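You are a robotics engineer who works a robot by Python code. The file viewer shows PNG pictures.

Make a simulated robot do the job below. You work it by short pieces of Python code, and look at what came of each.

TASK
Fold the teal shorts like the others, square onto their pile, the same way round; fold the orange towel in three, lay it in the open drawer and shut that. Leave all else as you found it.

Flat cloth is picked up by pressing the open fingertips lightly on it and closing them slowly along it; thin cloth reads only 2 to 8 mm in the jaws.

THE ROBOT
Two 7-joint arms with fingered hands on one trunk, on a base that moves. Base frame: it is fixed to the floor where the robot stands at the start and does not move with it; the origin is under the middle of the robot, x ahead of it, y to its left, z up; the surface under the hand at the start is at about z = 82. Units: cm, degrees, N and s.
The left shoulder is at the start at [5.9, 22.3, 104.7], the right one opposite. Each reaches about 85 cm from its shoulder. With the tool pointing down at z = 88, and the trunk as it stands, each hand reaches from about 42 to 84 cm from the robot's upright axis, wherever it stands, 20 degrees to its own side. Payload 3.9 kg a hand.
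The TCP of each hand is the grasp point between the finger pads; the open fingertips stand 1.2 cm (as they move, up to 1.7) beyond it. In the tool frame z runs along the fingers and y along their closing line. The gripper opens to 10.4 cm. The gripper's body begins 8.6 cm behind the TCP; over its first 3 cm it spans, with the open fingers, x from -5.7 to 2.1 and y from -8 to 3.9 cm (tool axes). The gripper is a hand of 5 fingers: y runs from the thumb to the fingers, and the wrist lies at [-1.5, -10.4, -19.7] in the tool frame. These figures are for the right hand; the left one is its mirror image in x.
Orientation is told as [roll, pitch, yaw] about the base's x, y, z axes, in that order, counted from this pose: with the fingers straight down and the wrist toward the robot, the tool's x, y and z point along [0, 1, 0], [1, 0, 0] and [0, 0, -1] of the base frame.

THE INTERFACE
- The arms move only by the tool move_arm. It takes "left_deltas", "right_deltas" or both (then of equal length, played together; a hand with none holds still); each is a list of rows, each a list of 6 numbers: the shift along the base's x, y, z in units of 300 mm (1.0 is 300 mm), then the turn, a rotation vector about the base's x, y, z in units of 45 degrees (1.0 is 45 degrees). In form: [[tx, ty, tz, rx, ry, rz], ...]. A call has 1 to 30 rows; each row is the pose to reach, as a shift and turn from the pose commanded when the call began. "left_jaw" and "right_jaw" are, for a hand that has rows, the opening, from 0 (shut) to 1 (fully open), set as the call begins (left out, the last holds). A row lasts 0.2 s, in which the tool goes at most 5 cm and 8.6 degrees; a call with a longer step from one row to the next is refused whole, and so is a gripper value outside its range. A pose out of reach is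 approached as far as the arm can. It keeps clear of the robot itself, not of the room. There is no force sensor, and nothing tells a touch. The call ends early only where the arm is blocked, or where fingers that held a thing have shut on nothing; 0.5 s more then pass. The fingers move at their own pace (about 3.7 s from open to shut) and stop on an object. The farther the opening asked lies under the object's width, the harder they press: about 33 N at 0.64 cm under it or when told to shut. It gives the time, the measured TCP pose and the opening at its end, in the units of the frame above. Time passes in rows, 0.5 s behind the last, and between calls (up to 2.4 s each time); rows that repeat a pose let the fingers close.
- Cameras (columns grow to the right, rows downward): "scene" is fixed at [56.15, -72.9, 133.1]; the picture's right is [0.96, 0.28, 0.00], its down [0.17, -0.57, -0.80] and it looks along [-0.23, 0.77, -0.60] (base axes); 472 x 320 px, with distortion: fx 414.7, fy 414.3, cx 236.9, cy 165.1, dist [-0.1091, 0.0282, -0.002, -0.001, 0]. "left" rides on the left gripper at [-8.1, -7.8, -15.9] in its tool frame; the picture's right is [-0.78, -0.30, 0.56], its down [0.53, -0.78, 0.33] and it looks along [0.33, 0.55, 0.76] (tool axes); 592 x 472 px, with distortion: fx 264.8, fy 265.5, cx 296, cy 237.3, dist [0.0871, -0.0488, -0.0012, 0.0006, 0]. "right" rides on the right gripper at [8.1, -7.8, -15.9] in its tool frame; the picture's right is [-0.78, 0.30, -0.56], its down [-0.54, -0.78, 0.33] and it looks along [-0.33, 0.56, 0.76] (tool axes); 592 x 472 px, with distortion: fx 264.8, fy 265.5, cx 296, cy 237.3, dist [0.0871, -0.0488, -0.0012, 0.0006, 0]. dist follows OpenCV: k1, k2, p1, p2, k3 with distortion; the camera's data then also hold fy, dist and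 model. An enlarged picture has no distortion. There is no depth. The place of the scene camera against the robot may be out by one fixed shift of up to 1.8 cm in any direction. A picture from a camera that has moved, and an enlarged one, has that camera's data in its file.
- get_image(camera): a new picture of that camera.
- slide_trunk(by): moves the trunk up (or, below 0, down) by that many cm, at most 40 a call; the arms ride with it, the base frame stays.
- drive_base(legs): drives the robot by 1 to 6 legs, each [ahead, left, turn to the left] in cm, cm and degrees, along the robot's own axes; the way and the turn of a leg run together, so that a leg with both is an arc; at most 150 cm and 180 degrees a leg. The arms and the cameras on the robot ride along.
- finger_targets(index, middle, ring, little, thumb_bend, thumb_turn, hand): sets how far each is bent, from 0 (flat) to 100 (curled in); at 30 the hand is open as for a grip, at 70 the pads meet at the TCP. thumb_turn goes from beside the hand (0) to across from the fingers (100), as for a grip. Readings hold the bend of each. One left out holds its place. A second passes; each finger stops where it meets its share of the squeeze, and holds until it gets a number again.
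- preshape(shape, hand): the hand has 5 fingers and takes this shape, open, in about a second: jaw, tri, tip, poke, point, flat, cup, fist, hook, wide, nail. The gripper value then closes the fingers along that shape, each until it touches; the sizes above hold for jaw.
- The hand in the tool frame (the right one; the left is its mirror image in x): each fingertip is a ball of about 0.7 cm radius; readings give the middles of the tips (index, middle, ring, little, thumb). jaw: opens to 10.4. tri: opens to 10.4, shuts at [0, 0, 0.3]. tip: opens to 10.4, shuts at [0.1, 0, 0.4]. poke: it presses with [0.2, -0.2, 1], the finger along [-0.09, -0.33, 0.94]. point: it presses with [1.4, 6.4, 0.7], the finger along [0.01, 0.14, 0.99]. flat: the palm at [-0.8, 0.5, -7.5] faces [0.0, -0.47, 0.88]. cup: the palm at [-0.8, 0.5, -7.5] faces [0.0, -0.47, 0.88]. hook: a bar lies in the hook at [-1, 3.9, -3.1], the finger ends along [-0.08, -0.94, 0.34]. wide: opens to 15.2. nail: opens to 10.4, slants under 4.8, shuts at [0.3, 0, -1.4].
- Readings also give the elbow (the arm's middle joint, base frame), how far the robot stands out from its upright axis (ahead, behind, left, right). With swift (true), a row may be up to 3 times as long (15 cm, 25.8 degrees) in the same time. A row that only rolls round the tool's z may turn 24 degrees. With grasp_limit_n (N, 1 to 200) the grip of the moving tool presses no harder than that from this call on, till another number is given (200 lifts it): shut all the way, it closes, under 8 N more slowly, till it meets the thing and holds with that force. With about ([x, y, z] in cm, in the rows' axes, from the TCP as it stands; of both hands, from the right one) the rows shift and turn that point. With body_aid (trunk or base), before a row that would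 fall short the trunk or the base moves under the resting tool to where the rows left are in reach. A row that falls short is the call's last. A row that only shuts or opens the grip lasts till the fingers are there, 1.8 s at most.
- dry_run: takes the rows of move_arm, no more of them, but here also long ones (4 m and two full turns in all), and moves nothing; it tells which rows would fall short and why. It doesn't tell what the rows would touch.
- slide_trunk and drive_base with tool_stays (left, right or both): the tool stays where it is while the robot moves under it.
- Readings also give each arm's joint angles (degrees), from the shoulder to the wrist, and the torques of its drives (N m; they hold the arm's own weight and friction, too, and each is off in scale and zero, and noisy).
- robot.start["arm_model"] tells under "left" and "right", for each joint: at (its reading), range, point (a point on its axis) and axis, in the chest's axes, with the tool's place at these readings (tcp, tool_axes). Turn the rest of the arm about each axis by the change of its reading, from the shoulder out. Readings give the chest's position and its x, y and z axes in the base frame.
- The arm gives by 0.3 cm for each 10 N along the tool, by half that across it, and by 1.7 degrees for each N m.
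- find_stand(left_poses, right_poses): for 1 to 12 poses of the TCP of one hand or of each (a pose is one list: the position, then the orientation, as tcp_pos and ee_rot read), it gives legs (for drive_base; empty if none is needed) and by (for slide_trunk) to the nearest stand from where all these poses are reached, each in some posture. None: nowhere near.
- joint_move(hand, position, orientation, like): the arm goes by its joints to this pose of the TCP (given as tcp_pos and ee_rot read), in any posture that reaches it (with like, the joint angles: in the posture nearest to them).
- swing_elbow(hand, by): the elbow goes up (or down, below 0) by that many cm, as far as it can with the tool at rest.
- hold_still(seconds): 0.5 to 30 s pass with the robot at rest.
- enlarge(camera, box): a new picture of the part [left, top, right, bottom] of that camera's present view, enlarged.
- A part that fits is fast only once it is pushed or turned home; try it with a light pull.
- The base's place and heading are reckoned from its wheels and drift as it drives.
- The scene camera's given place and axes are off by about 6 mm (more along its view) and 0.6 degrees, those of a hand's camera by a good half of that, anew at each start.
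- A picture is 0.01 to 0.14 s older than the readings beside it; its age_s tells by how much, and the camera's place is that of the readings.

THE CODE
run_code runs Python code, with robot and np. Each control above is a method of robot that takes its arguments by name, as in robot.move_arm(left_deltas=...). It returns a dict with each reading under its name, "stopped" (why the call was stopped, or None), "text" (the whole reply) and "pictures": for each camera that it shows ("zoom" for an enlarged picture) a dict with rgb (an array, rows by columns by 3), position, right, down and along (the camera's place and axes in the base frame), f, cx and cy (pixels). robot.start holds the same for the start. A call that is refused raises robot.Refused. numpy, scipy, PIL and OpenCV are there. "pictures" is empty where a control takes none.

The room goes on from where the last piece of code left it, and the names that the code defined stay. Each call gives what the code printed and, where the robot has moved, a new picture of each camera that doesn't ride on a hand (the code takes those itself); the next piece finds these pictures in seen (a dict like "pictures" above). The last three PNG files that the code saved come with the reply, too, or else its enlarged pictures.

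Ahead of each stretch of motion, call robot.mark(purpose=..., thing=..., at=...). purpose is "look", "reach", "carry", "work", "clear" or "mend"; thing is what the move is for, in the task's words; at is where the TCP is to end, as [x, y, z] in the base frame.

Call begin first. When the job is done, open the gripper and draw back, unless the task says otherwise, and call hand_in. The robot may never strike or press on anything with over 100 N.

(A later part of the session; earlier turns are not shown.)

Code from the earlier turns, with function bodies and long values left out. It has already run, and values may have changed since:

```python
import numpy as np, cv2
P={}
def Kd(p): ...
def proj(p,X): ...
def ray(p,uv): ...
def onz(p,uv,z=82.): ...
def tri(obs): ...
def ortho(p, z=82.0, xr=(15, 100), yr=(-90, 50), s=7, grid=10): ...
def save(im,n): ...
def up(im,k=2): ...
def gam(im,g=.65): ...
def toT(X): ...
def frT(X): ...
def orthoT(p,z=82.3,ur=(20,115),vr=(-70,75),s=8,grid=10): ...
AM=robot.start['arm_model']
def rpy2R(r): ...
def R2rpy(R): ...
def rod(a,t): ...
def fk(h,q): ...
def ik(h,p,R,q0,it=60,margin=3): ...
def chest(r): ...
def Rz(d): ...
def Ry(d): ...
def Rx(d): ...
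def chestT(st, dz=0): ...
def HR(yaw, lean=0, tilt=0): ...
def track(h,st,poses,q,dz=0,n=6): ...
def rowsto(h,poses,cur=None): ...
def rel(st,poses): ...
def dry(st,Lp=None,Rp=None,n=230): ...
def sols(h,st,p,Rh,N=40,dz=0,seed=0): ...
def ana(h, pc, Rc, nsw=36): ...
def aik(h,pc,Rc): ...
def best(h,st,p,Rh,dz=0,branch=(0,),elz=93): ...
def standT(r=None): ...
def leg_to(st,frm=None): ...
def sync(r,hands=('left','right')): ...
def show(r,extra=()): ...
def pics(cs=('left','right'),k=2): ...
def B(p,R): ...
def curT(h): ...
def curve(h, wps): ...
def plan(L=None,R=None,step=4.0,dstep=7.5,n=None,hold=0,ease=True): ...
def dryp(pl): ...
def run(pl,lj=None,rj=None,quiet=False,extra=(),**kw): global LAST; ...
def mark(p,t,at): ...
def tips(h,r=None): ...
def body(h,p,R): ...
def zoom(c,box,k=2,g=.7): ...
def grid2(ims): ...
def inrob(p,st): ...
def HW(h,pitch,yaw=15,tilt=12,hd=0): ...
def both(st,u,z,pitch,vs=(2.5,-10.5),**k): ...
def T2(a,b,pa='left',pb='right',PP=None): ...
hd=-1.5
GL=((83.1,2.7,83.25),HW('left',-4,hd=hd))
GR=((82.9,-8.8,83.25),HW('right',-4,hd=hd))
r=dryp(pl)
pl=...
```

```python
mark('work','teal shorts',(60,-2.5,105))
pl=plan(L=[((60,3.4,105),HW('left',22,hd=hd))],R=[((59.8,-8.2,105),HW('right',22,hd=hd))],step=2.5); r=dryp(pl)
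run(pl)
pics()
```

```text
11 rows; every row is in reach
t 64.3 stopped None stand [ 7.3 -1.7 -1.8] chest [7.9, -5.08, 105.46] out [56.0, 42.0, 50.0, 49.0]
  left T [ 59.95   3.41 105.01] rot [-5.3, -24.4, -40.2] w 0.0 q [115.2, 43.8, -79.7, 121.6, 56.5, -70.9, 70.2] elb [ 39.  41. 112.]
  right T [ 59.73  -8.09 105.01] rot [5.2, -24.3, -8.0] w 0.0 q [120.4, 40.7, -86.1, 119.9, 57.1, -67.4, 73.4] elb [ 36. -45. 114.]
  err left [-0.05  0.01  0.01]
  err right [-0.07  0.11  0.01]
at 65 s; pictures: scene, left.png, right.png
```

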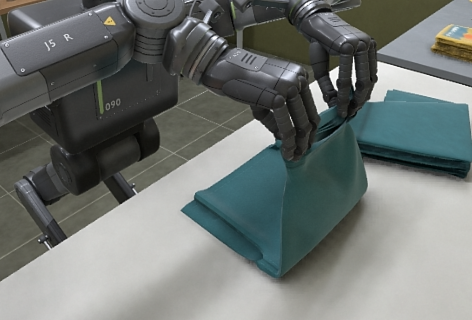

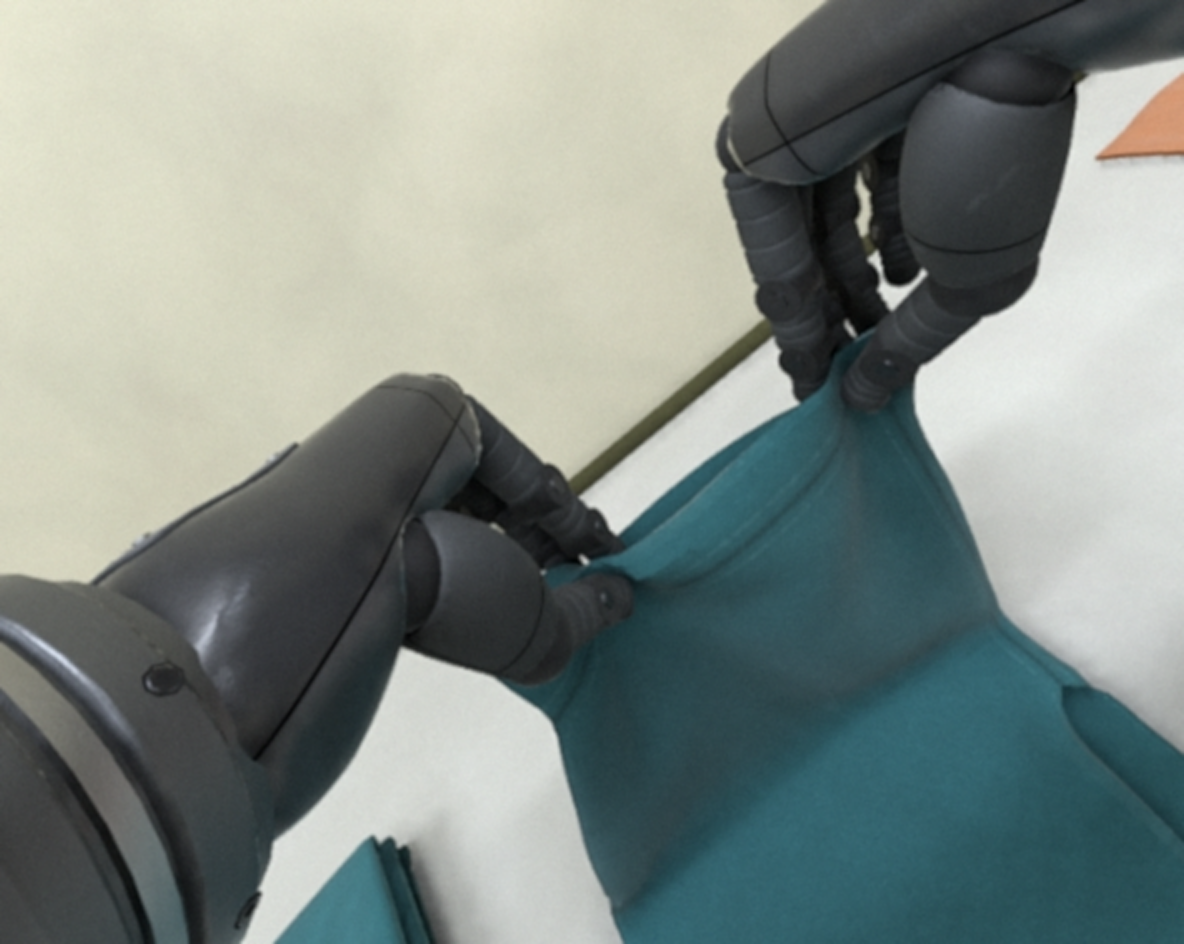

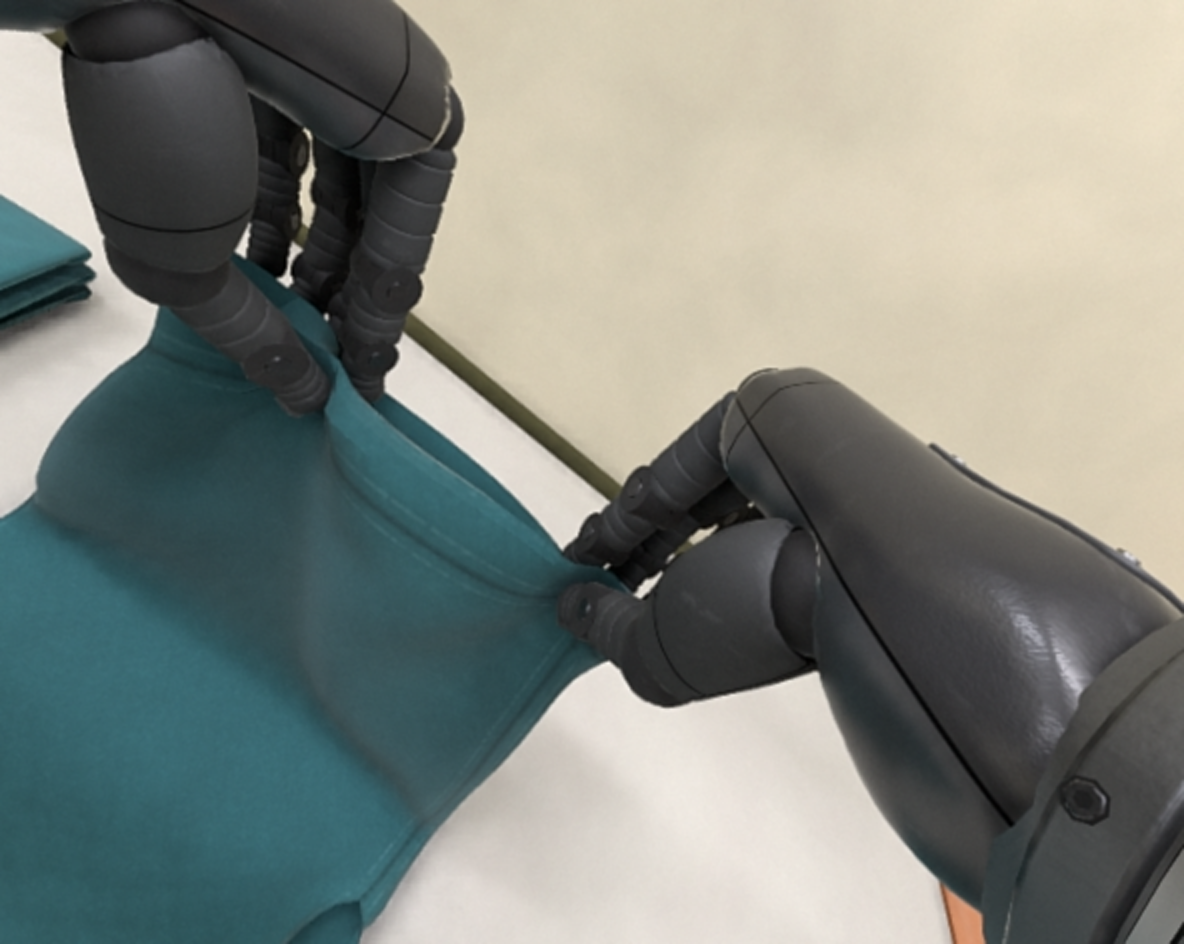

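```python
mark('work','teal shorts',(38,-1.7,90))
leg=leg_to((-18.5,-0.5,-1.8)); leg[2]=0
LAST=robot.drive_base(legs=[leg],tool_stays='both'); show(LAST); sync(LAST)
pl=plan(L=[((54,3.6,105.5),HW('left',27,hd=hd)),((38.5,4.0,90.5),HW('left',35,hd=hd))],R=[((53.8,-8,105.5),HW('right',27,hd=hd)),((38.2,-7.6,90.5),HW('right',35,hd=hd))],step=2.5); r=dryp(pl)
if 'every row' in r['text']: run(pl)
pics()
```

```text
t 70.8 stopped None stand [-18.6  -0.5  -1.7] chest [-15.08, 5.85, 105.43] out [82.0, 42.0, 37.0, 36.0]
  left T [ 60.16   3.52 105.  ] rot [-5.6, -24.3, -40.0] w 0.0 q [109.1, 16.7, -79.0, 51.9, 70.0, -46.9, 26.2] elb [ 20.  28. 110.]
  right T [ 60.02  -7.99 105.05] rot [5.6, -24.5, -7.9] w 0.0 q [111.6, 14.9, -85.2, 49.4, 75.9, -43.6, 25.4] elb [ 18. -30. 112.]
14 rows; every row is in reach
t 74.0 stopped None stand [-18.6  -0.5  -1.7] chest [-15.26, 5.93, 105.49] out [59.0, 42.0, 50.0, 49.0]
  left T [38.39  3.96 90.49] rot [-1.3, -36.5, -42.6] w 0.0 q [86.9, 43.8, -84.7, 123.4, 10.2, -61.9, 79.6] elb [ 13.  42. 100.]
  right T [38.09 -7.58 90.5 ] rot [1.3, -36.8, -5.9] w 0.0 q [92.6, 42.8, -91.3, 122.8, 9.3, -61.0, 84.7] elb [ 11. -44. 102.]
  err left [-0.11 -0.04 -0.01]
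  err right [-0.11  0.02  0.  ]
at 74 s; pictures: scene, left.png, right.png
```

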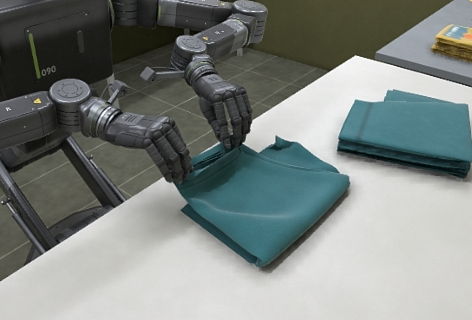

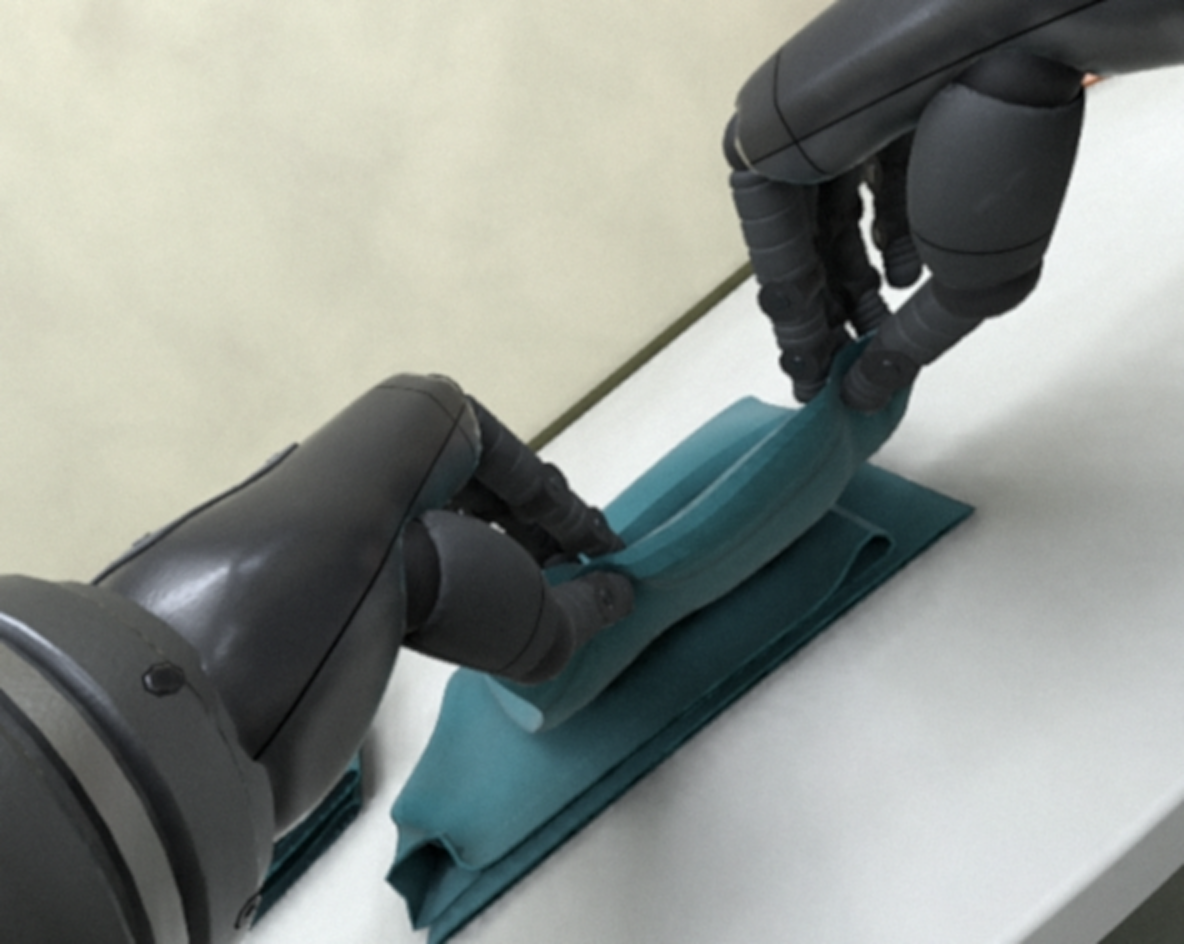

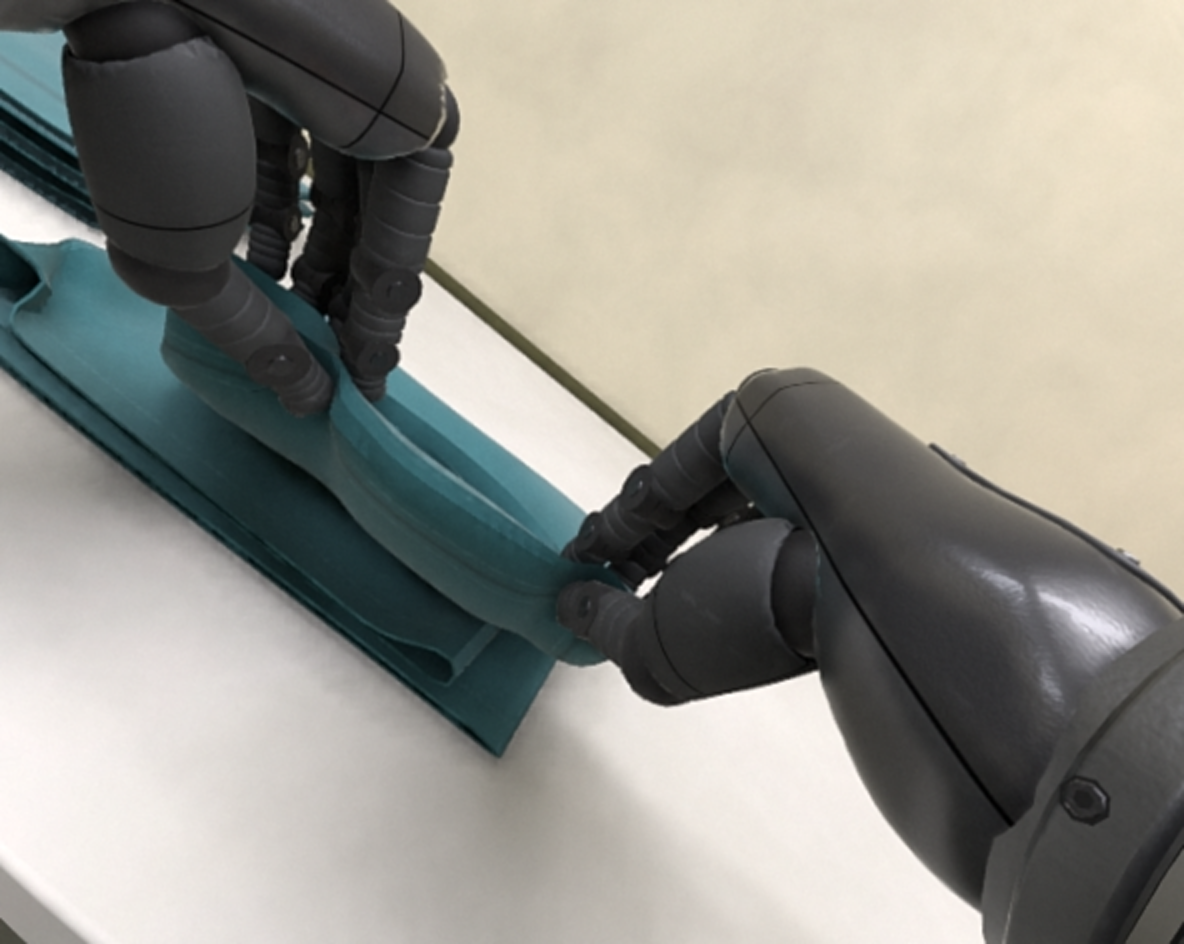

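```python
P10=dict(P)
print('hem inner',T2((975,509),(500,757)),toT(onz(P['left'],[(975/2-.25,509/2-.25)],82.4)).round(1),toT(onz(P['right'],[(500/2-.25,757/2-.25)],82.4)).round(1))
print('hem outer',toT(onz(P['left'],[(430/2-.25,941/2-.25)],82.4)).round(1))
Zs=robot.enlarge(camera='scene',box=[160,120,360,280])['pictures']['zoom']; save(gam(up(Zs['rgb'],2.5),.75),'z1.png')
save(gam(orthoT(Zs,83,(25,70),(-20,28),18,5),.8),'z2.png')
for h in AM: print(h,tips(h).round(2).tolist())
```

```text
hem inner ([40.3, -10.4, 80.1], [0.25, 0.25]) [[38.3 -9.  82.4]] [[37.6 -9.7 82.4]]
hem outer [[39.5 18.9 82.4]]
left [[38.64, 3.16, 90.32], [39.28, 4.86, 90.2], [39.41, 6.62, 90.34], [39.42, 8.18, 91.43], [37.47, 3.91, 89.59]]
right [[38.29, -6.75, 90.36], [38.81, -8.47, 90.18], [38.92, -10.23, 90.41], [38.73, -11.91, 91.53], [37.19, -7.64, 89.6]]
at 74 s; pictures: z1.png, z2.png
```

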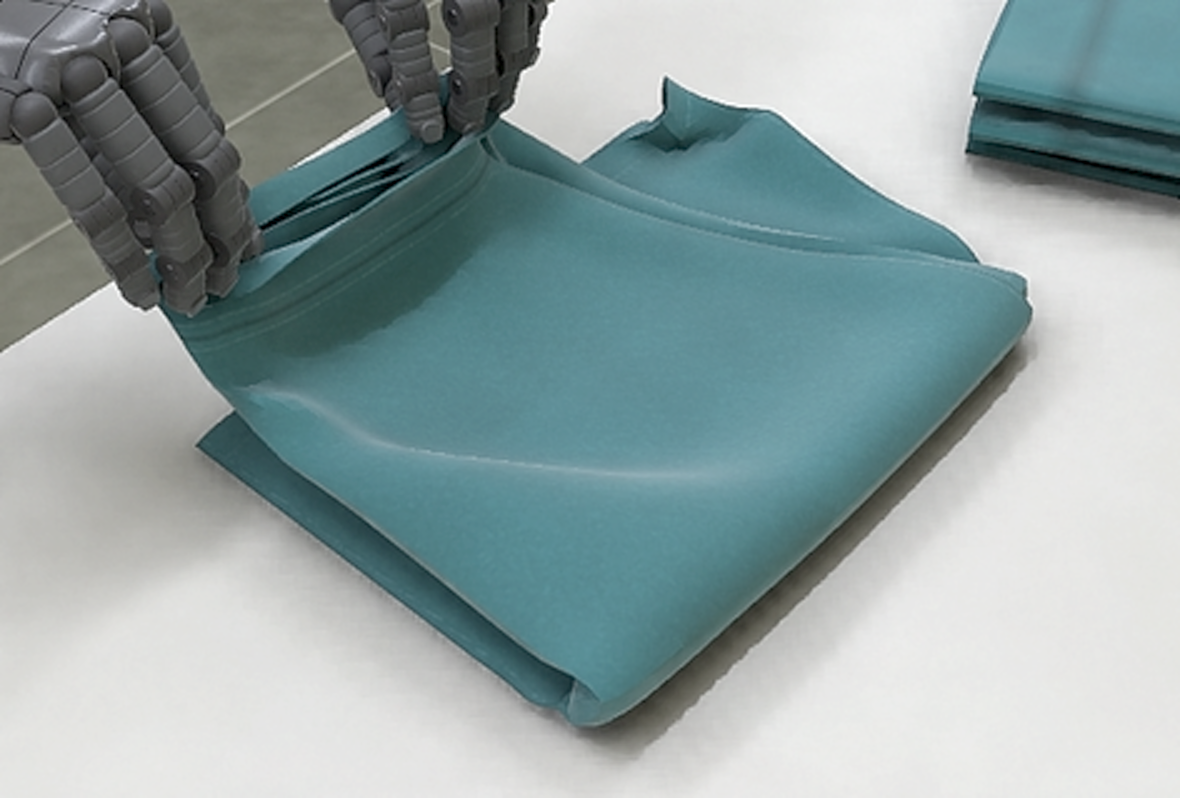

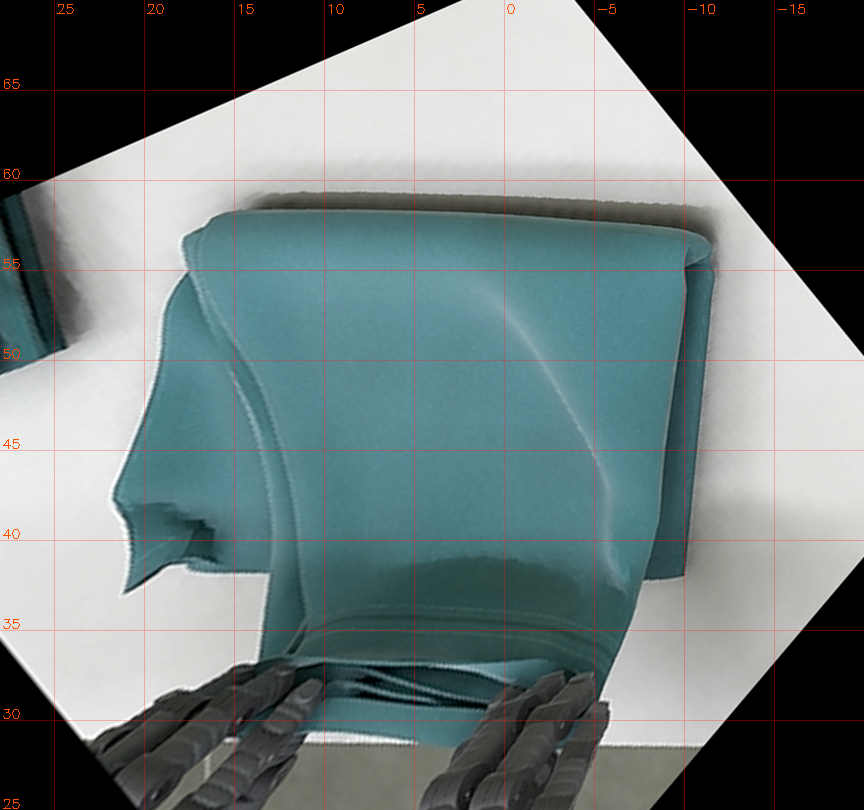

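```python
hd=-2
mark('work','teal shorts',(34,-1.7,84.8))
pl=plan(L=[((34.3,4.0,84.8),HW('left',35,hd=hd))],R=[((33.8,-7.6,84.8),HW('right',35,hd=hd))],step=1.6); r=dryp(pl)
run(pl,quiet=True)
mark('clear','teal shorts',(31,-1.7,93))
run(plan(L=[((34.0,4.0,84.9),HW('left',33,hd=hd))],R=[((33.5,-7.6,84.9),HW('right',33,hd=hd))],n=2,hold=2),lj=.25,rj=.25,quiet=True)
pl=plan(L=[((30,4.2,84.6),HW('left',25,hd=hd)),((28.5,5,87),HW('left',20,hd=hd)),((33,8,96),HW('left',10,10,9,hd=hd))],R=[((29.6,-7.4,84.6),HW('right',25,hd=hd)),((28.1,-7.8,87),HW('right',20,hd=hd)),((33,-8,96),HW('right',10,10,9,hd=hd))],step=2.2); r=dryp(pl)
if 'every row' in r['text']: run(pl)
pics()
```

```text
7 rows; every row is in reach
11 rows; every row is in reach
t 80.6 stopped None stand [-18.6  -0.5  -1.7] chest [-15.26, 5.96, 105.47] out [57.0, 42.0, 52.0, 48.0]
  left T [33.    8.07 96.05] rot [-7.2, -11.6, -34.8] w 2.78 q [101.8, 46.8, -75.6, 123.4, 57.7, -76.9, 69.7] elb [ 13.  44. 106.]
  right T [32.96 -7.99 95.95] rot [6.9, -11.5, -14.7] w 2.55 q [107.1, 39.4, -82.2, 120.3, 56.7, -76.7, 76.1] elb [ 12. -43. 108.]
  err left [0.   0.07 0.05]
  err right [-0.04  0.01 -0.05]
at 81 s; pictures: scene, left.png, right.png
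```

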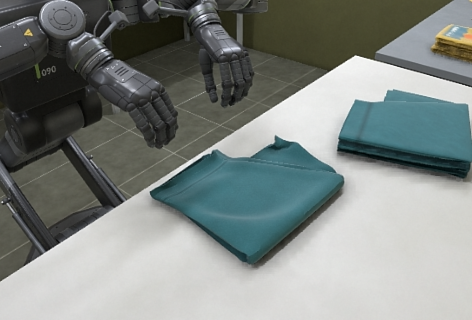

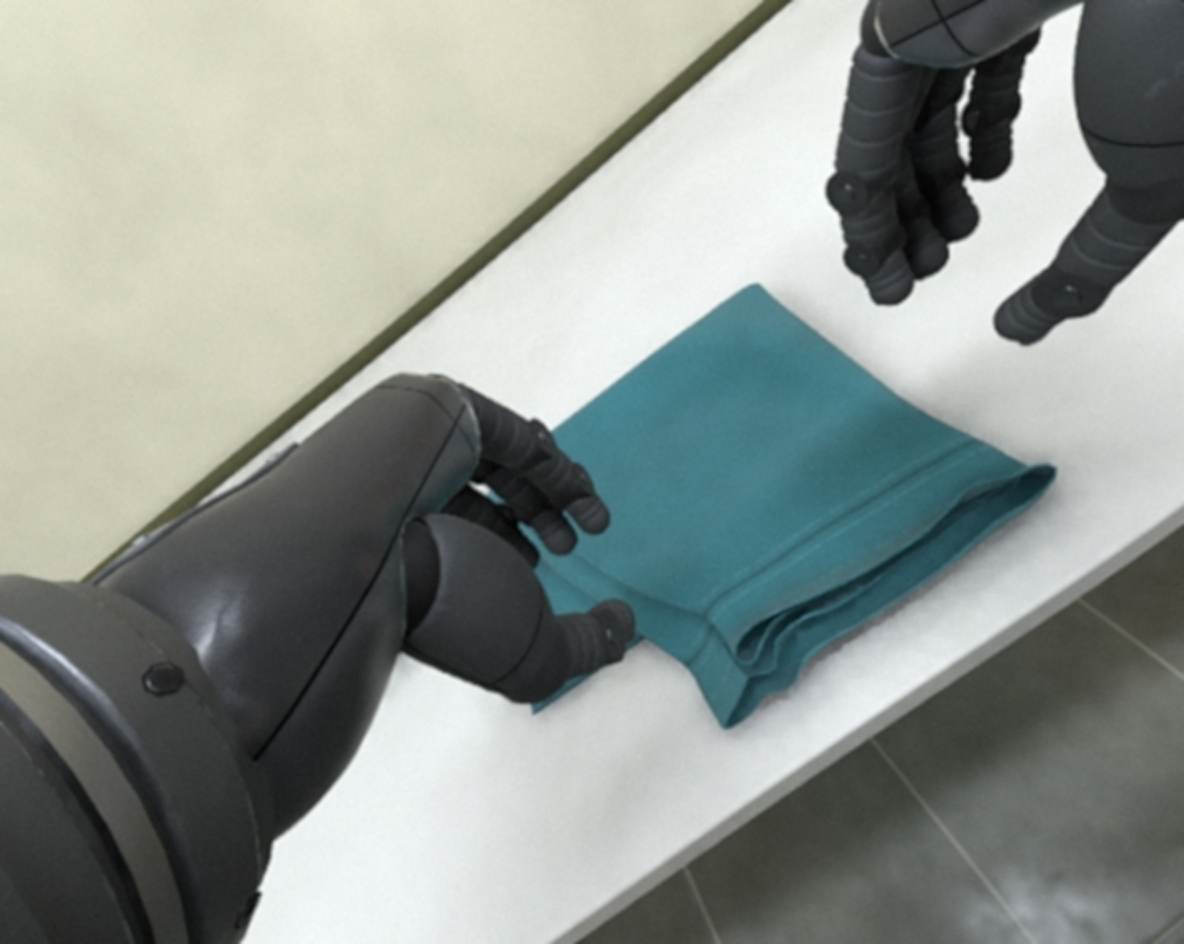

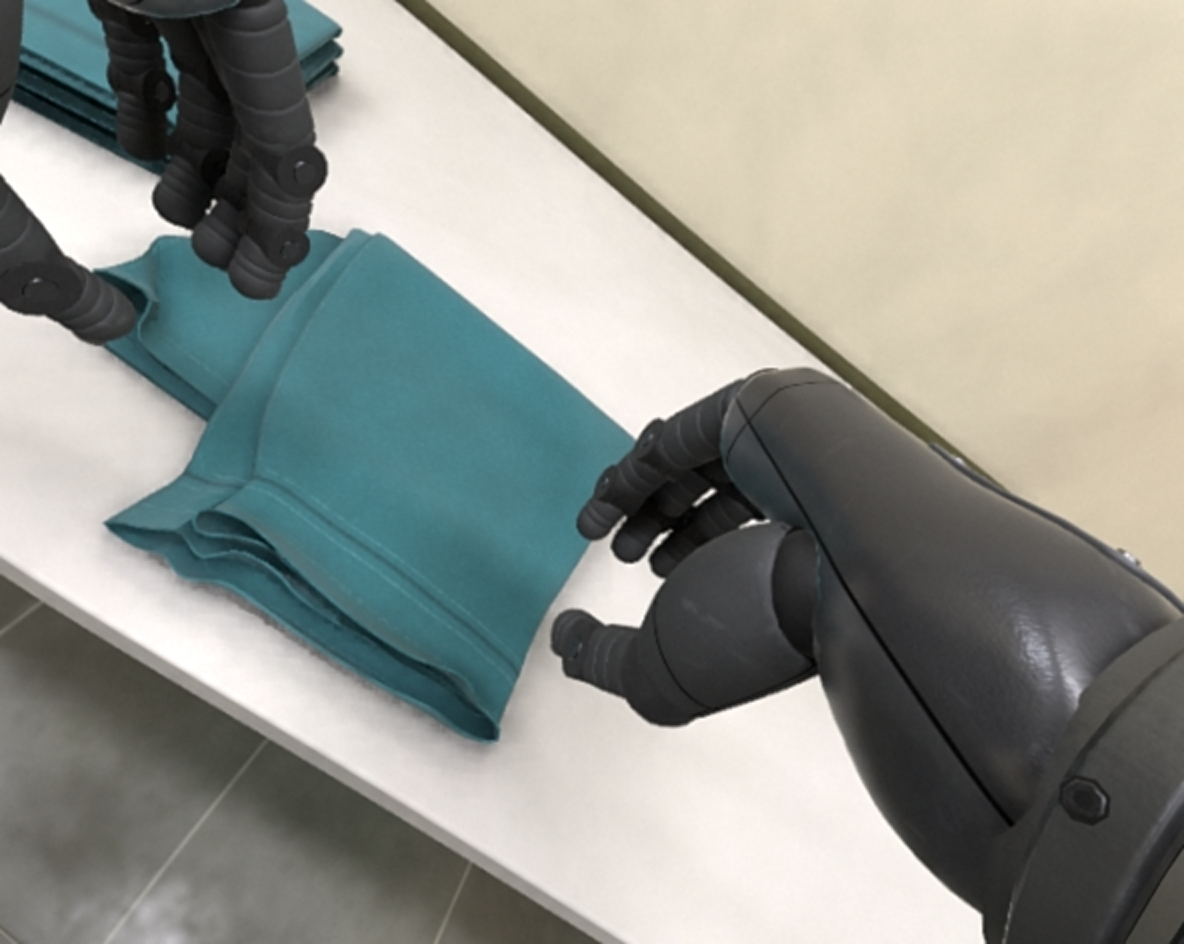

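```python
P11=dict(P)
Zs=robot.enlarge(camera='scene',box=[140,115,360,280])['pictures']['zoom']; save(gam(up(Zs['rgb'],2.5),.75),'z1.png')
a=gam(orthoT(Zs,83.5,(25,66),(-18,26),13,5),.8); b=gam(orthoT(P['left'],83.5,(25,66),(-18,26),13,5),.8); c=gam(orthoT(P['right'],83.5,(25,66),(-18,26),13,5),.8)
save(np.hstack([a,b,c]),'z2.png')
for k,(a,b) in {'waist corner':((726,729),(105,524)),'waist foldend':((1056,471),(497,740)),'seam':((708,617),(256,480))}.items(): print(k,T2(a,b))
```

```text
waist corner ([31.0, 9.3, 82.5], [0.24, 0.24])
waist foldend ([32.7, -11.9, 80.2], [0.29, 0.29])
seam ([36.7, 6.8, 82.1], [0.12, 0.12])
at 81 s; pictures: z1.png, z2.png
```

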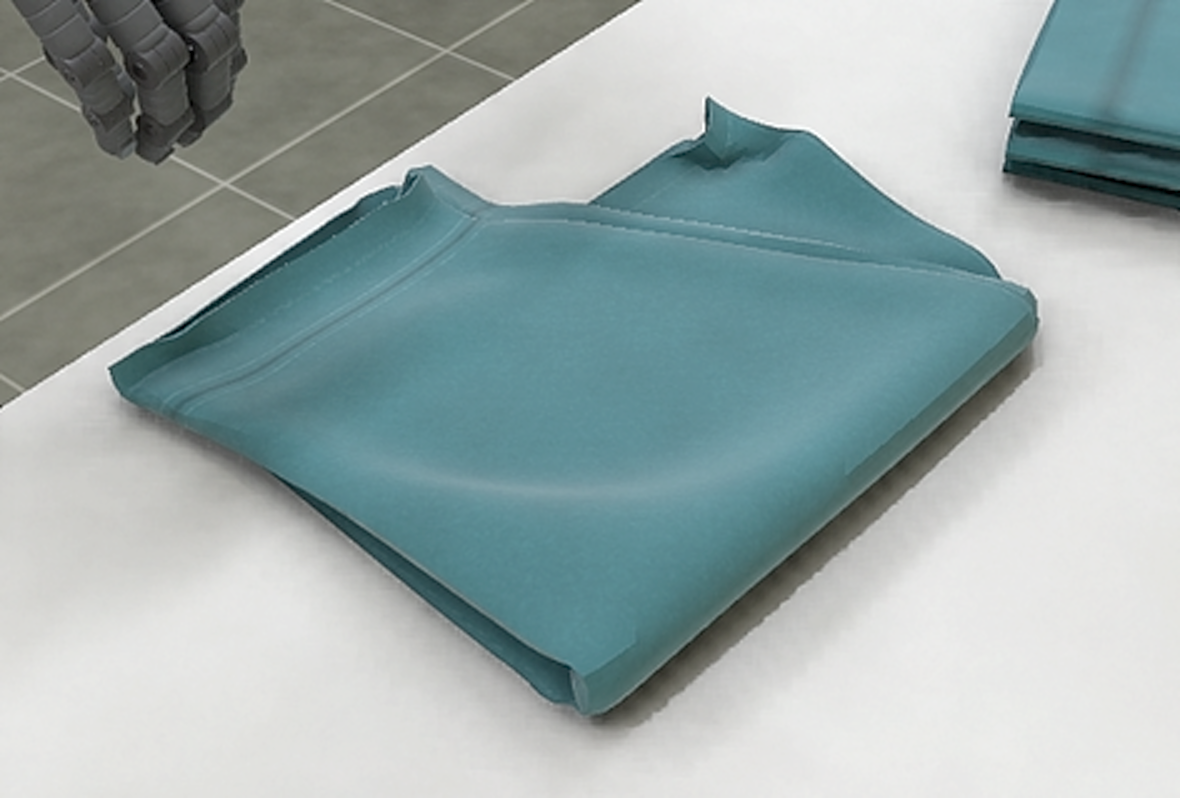

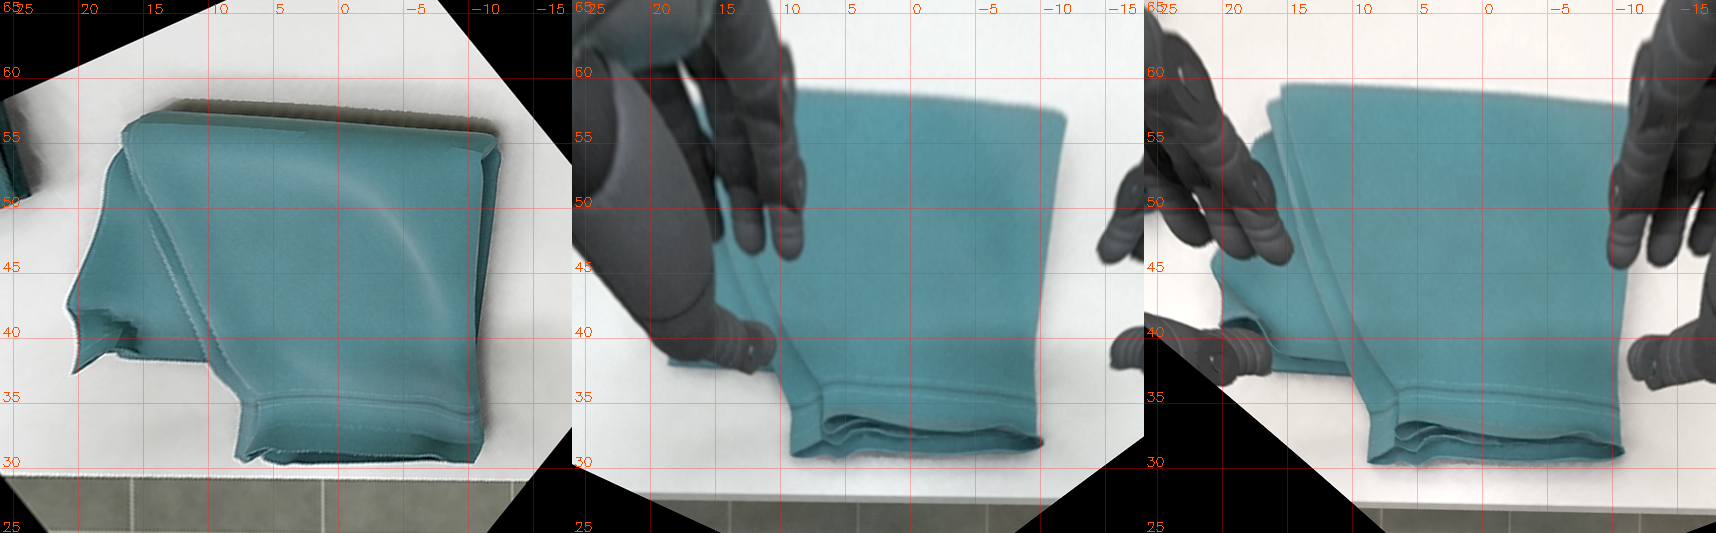

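```python
X,e=tri([(Zs,(709/2.5,97/2.5)),(P['right'],(93/2,271/2))]); print(toT(X).round(1),e)
mark('mend','teal shorts',(41,18,83.6))
Rp_=HW('left',0,10,6,hd=hd)
pl=plan(L=[((40.5,12.5,87.5),Rp_),((40.8,16,84.4),Rp_),((40.8,18,83.5),Rp_)],step=2.2,hold=2); r=dryp(pl)
run(pl)
mark('reach','teal shorts',(56,2,83.5))
hd=-3.2
HL=HW('left',2,4,6,hd=hd); HRr=HW('right',2,4,6,hd=hd)
pl=plan(L=[((42,18,89),Rp_),((56,11.5,89),HL)],R=[((42,-8,94),HRr),((55,-7.5,89),HRr)],step=3); r=dryp(pl)
if 'every row' in r['text']: run(pl,lj=.55,rj=.55)
pics()
```

```text
[39.1 18.  85.6] [0.24, 0.24]
13 rows; every row is in reach
t 83.4 stopped None stand [-18.6  -0.5  -1.7] chest [-15.25, 5.97, 105.49] out [65.0, 42.0, 54.0, 48.0]
  left T [40.8  18.02 83.55] rot [-6.2, -1.0, -34.9] w 2.78 q [90.0, 52.7, -80.4, 102.0, 63.2, -60.3, 45.7] elb [ 10.  46. 102.]
  right T [33.01 -7.99 95.94] rot [6.9, -11.6, -14.7] w 2.55 q [107.0, 39.4, -82.2, 120.3, 56.5, -76.7, 76.1] elb [ 12. -43. 108.]
  err left [-0.    0.02  0.05]
11 rows; every row is in reach
t 86.2 stopped None stand [-18.6  -0.5  -1.7] chest [-15.08, 5.91, 105.44] out [81.0, 42.0, 41.0, 34.0]
  left T [55.98 11.56 88.96] rot [-5.7, -2.3, -30.0] w 5.69 q [98.6, 23.7, -80.0, 57.6, 68.6, -60.5, 32.9] elb [ 19.  32. 105.]
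  right T [55.01 -7.46 88.89] rot [5.8, -2.5, -21.9] w 5.67 q [100.5, 12.0, -83.9, 53.5, 64.3, -61.8, 45.2] elb [ 19. -29. 105.]
  err left [-0.02  0.06 -0.04]
  err right [ 0.01  0.04 -0.11]
at 86 s; pictures: scene, left.png, right.png
```

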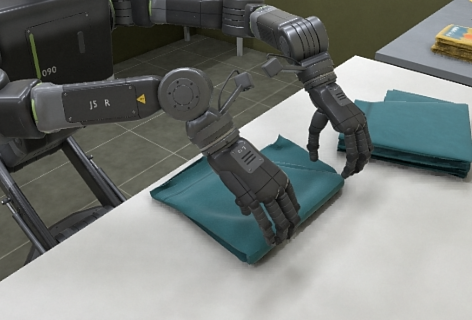

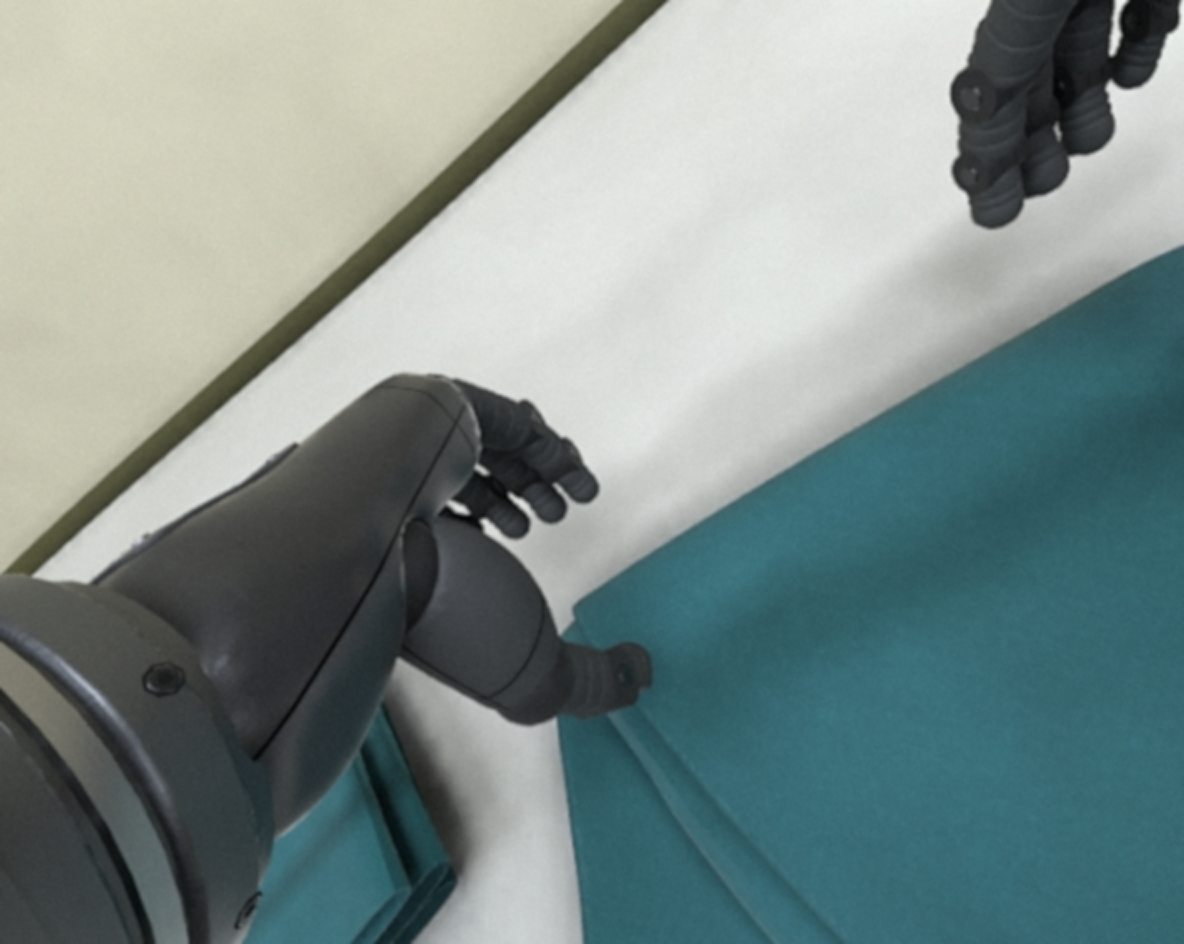

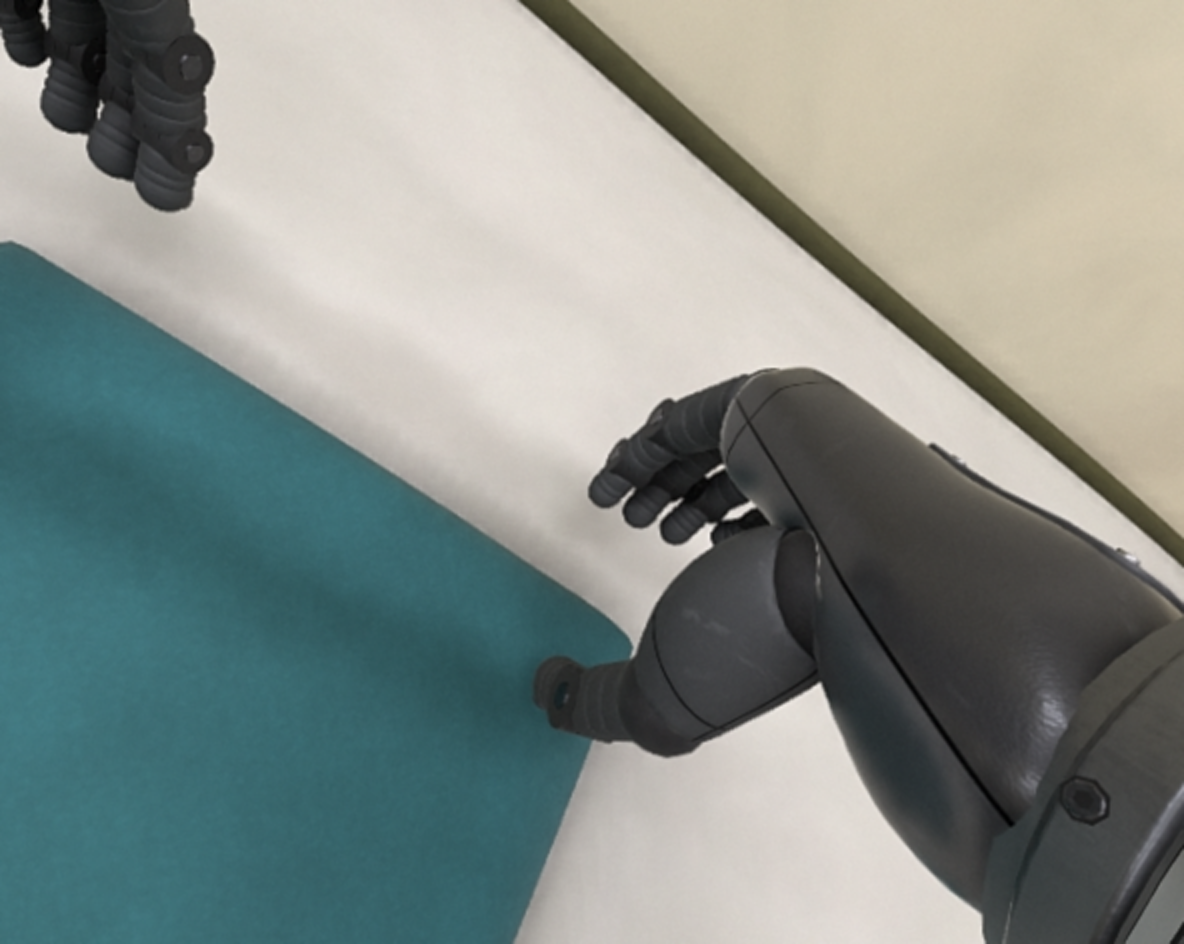

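```python
P12=dict(P)
save(zoom('scene',[245,120,325,175],1.5),'z1.png')
a=gam(orthoT(P['left'],84.3,(42,68),(-16,30),16,5),.8); b=gam(orthoT(P['right'],84.3,(42,68),(-16,30),16,5),.8)
save(np.hstack([a,b]),'z2.png')
print('pile nearR bottom',toT(onz(P['left'],[(457/2,877/2)],82.4)).round(1),'top',toT(onz(P['left'],[(408/2,888/2)],86.3)).round(1))
for h in AM: print(h,tips(h).round(2).tolist())
```

```text
pile nearR bottom [[51.5 25.5 82.4]] top [[51.3 24.5 86.3]]
left [[59.44, 10.5, 88.75], [59.77, 12.17, 88.59], [59.91, 13.85, 88.83], [60.31, 15.3, 89.93], [52.37, 11.95, 88.51]]
right [[58.48, -6.76, 88.73], [58.64, -8.41, 88.53], [58.56, -10.1, 88.73], [58.84, -11.79, 89.79], [51.26, -7.51, 88.42]]
at 86 s; pictures: z1.png, z2.png
```

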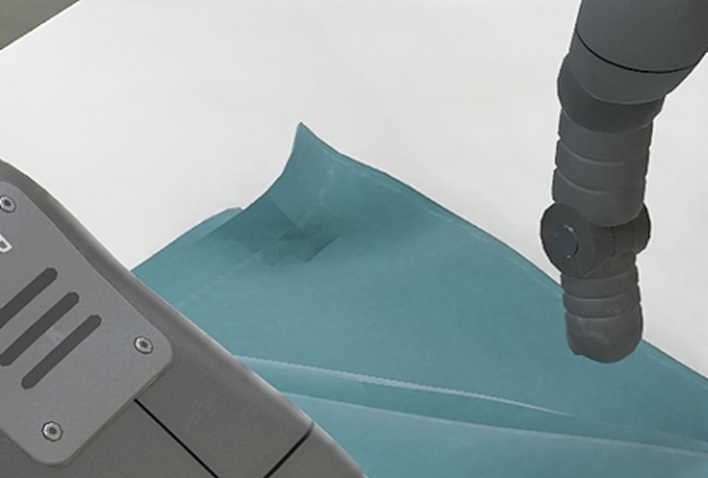

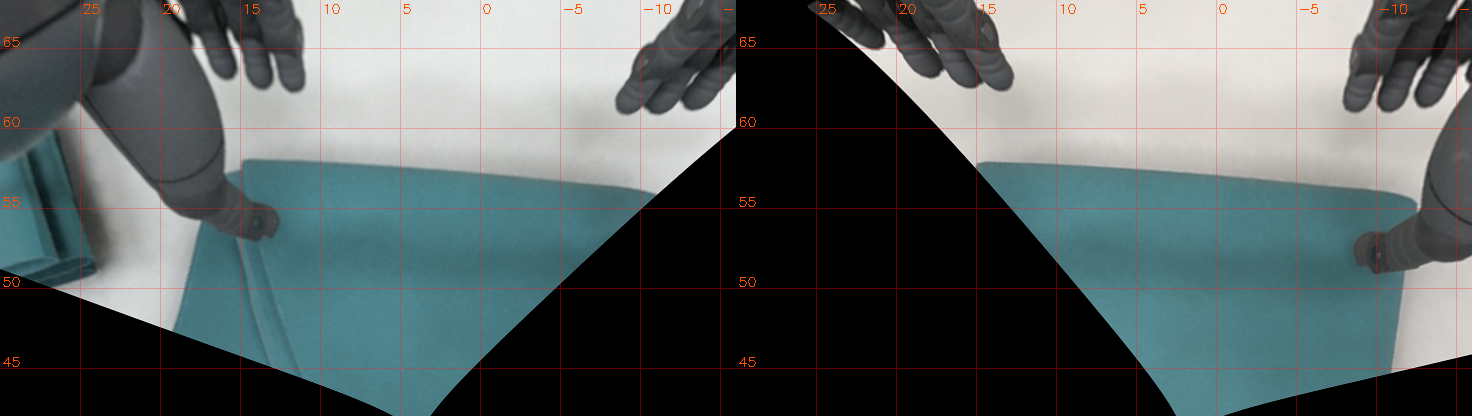

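```python
hd=-4.5
HL=HW('left',-5.5,3,5,hd=hd); HRr=HW('right',-5.5,3,5,hd=hd)
mark('reach','teal shorts',(56.5,2,83.5))
pl=plan(L=[((57.2,11.3,83.5),HL)],R=[((55.6,-7.5,83.5),HRr)],step=1.8); r=dryp(pl)
if 'every row' in r['text']:
    run(pl,extra=('bend',))
    for h in AM: print(h,tips(h).round(2).tolist())
    pics(); save(zoom('scene',[215,150,385,290],2),'z1.png')
```

```text
6 rows; every row is in reach
t 87.8 stopped None stand [-18.6  -0.5  -1.7] chest [-15.13, 5.93, 105.45] out [82.0, 42.0, 35.0, 29.0]
  left T [57.22 11.28 83.59] rot [-5.4, 5.1, -30.1] w 5.75 q [95.6, 13.9, -78.3, 37.6, 73.3, -61.3, 20.8] elb [ 20.  27. 103.]
      bend [48.0, 48.0, 48.0, 48.0, 48.0, 100.0]
  right T [55.66 -7.45 83.58] rot [5.2, 5.2, -24.2] w 5.67 q [96.8, 3.4, -82.2, 35.4, 68.1, -62.6, 36.5] elb [ 19. -24. 103.]
      bend [48.0, 48.0, 48.0, 48.0, 49.0, 100.0]
  err left [ 0.02 -0.02  0.09]
  err right [0.06 0.05 0.08]
left [[60.62, 10.23, 82.92], [60.94, 11.91, 82.75], [61.11, 13.58, 83.01], [61.65, 15.0, 84.09], [53.59, 11.69, 83.61]]
right [[59.1, -6.89, 82.94], [59.17, -8.55, 82.75], [59.04, -10.23, 82.98], [59.39, -11.93, 84.01], [51.88, -7.35, 83.62]]
at 88 s; pictures: scene, left.png, right.png, z1.png
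```

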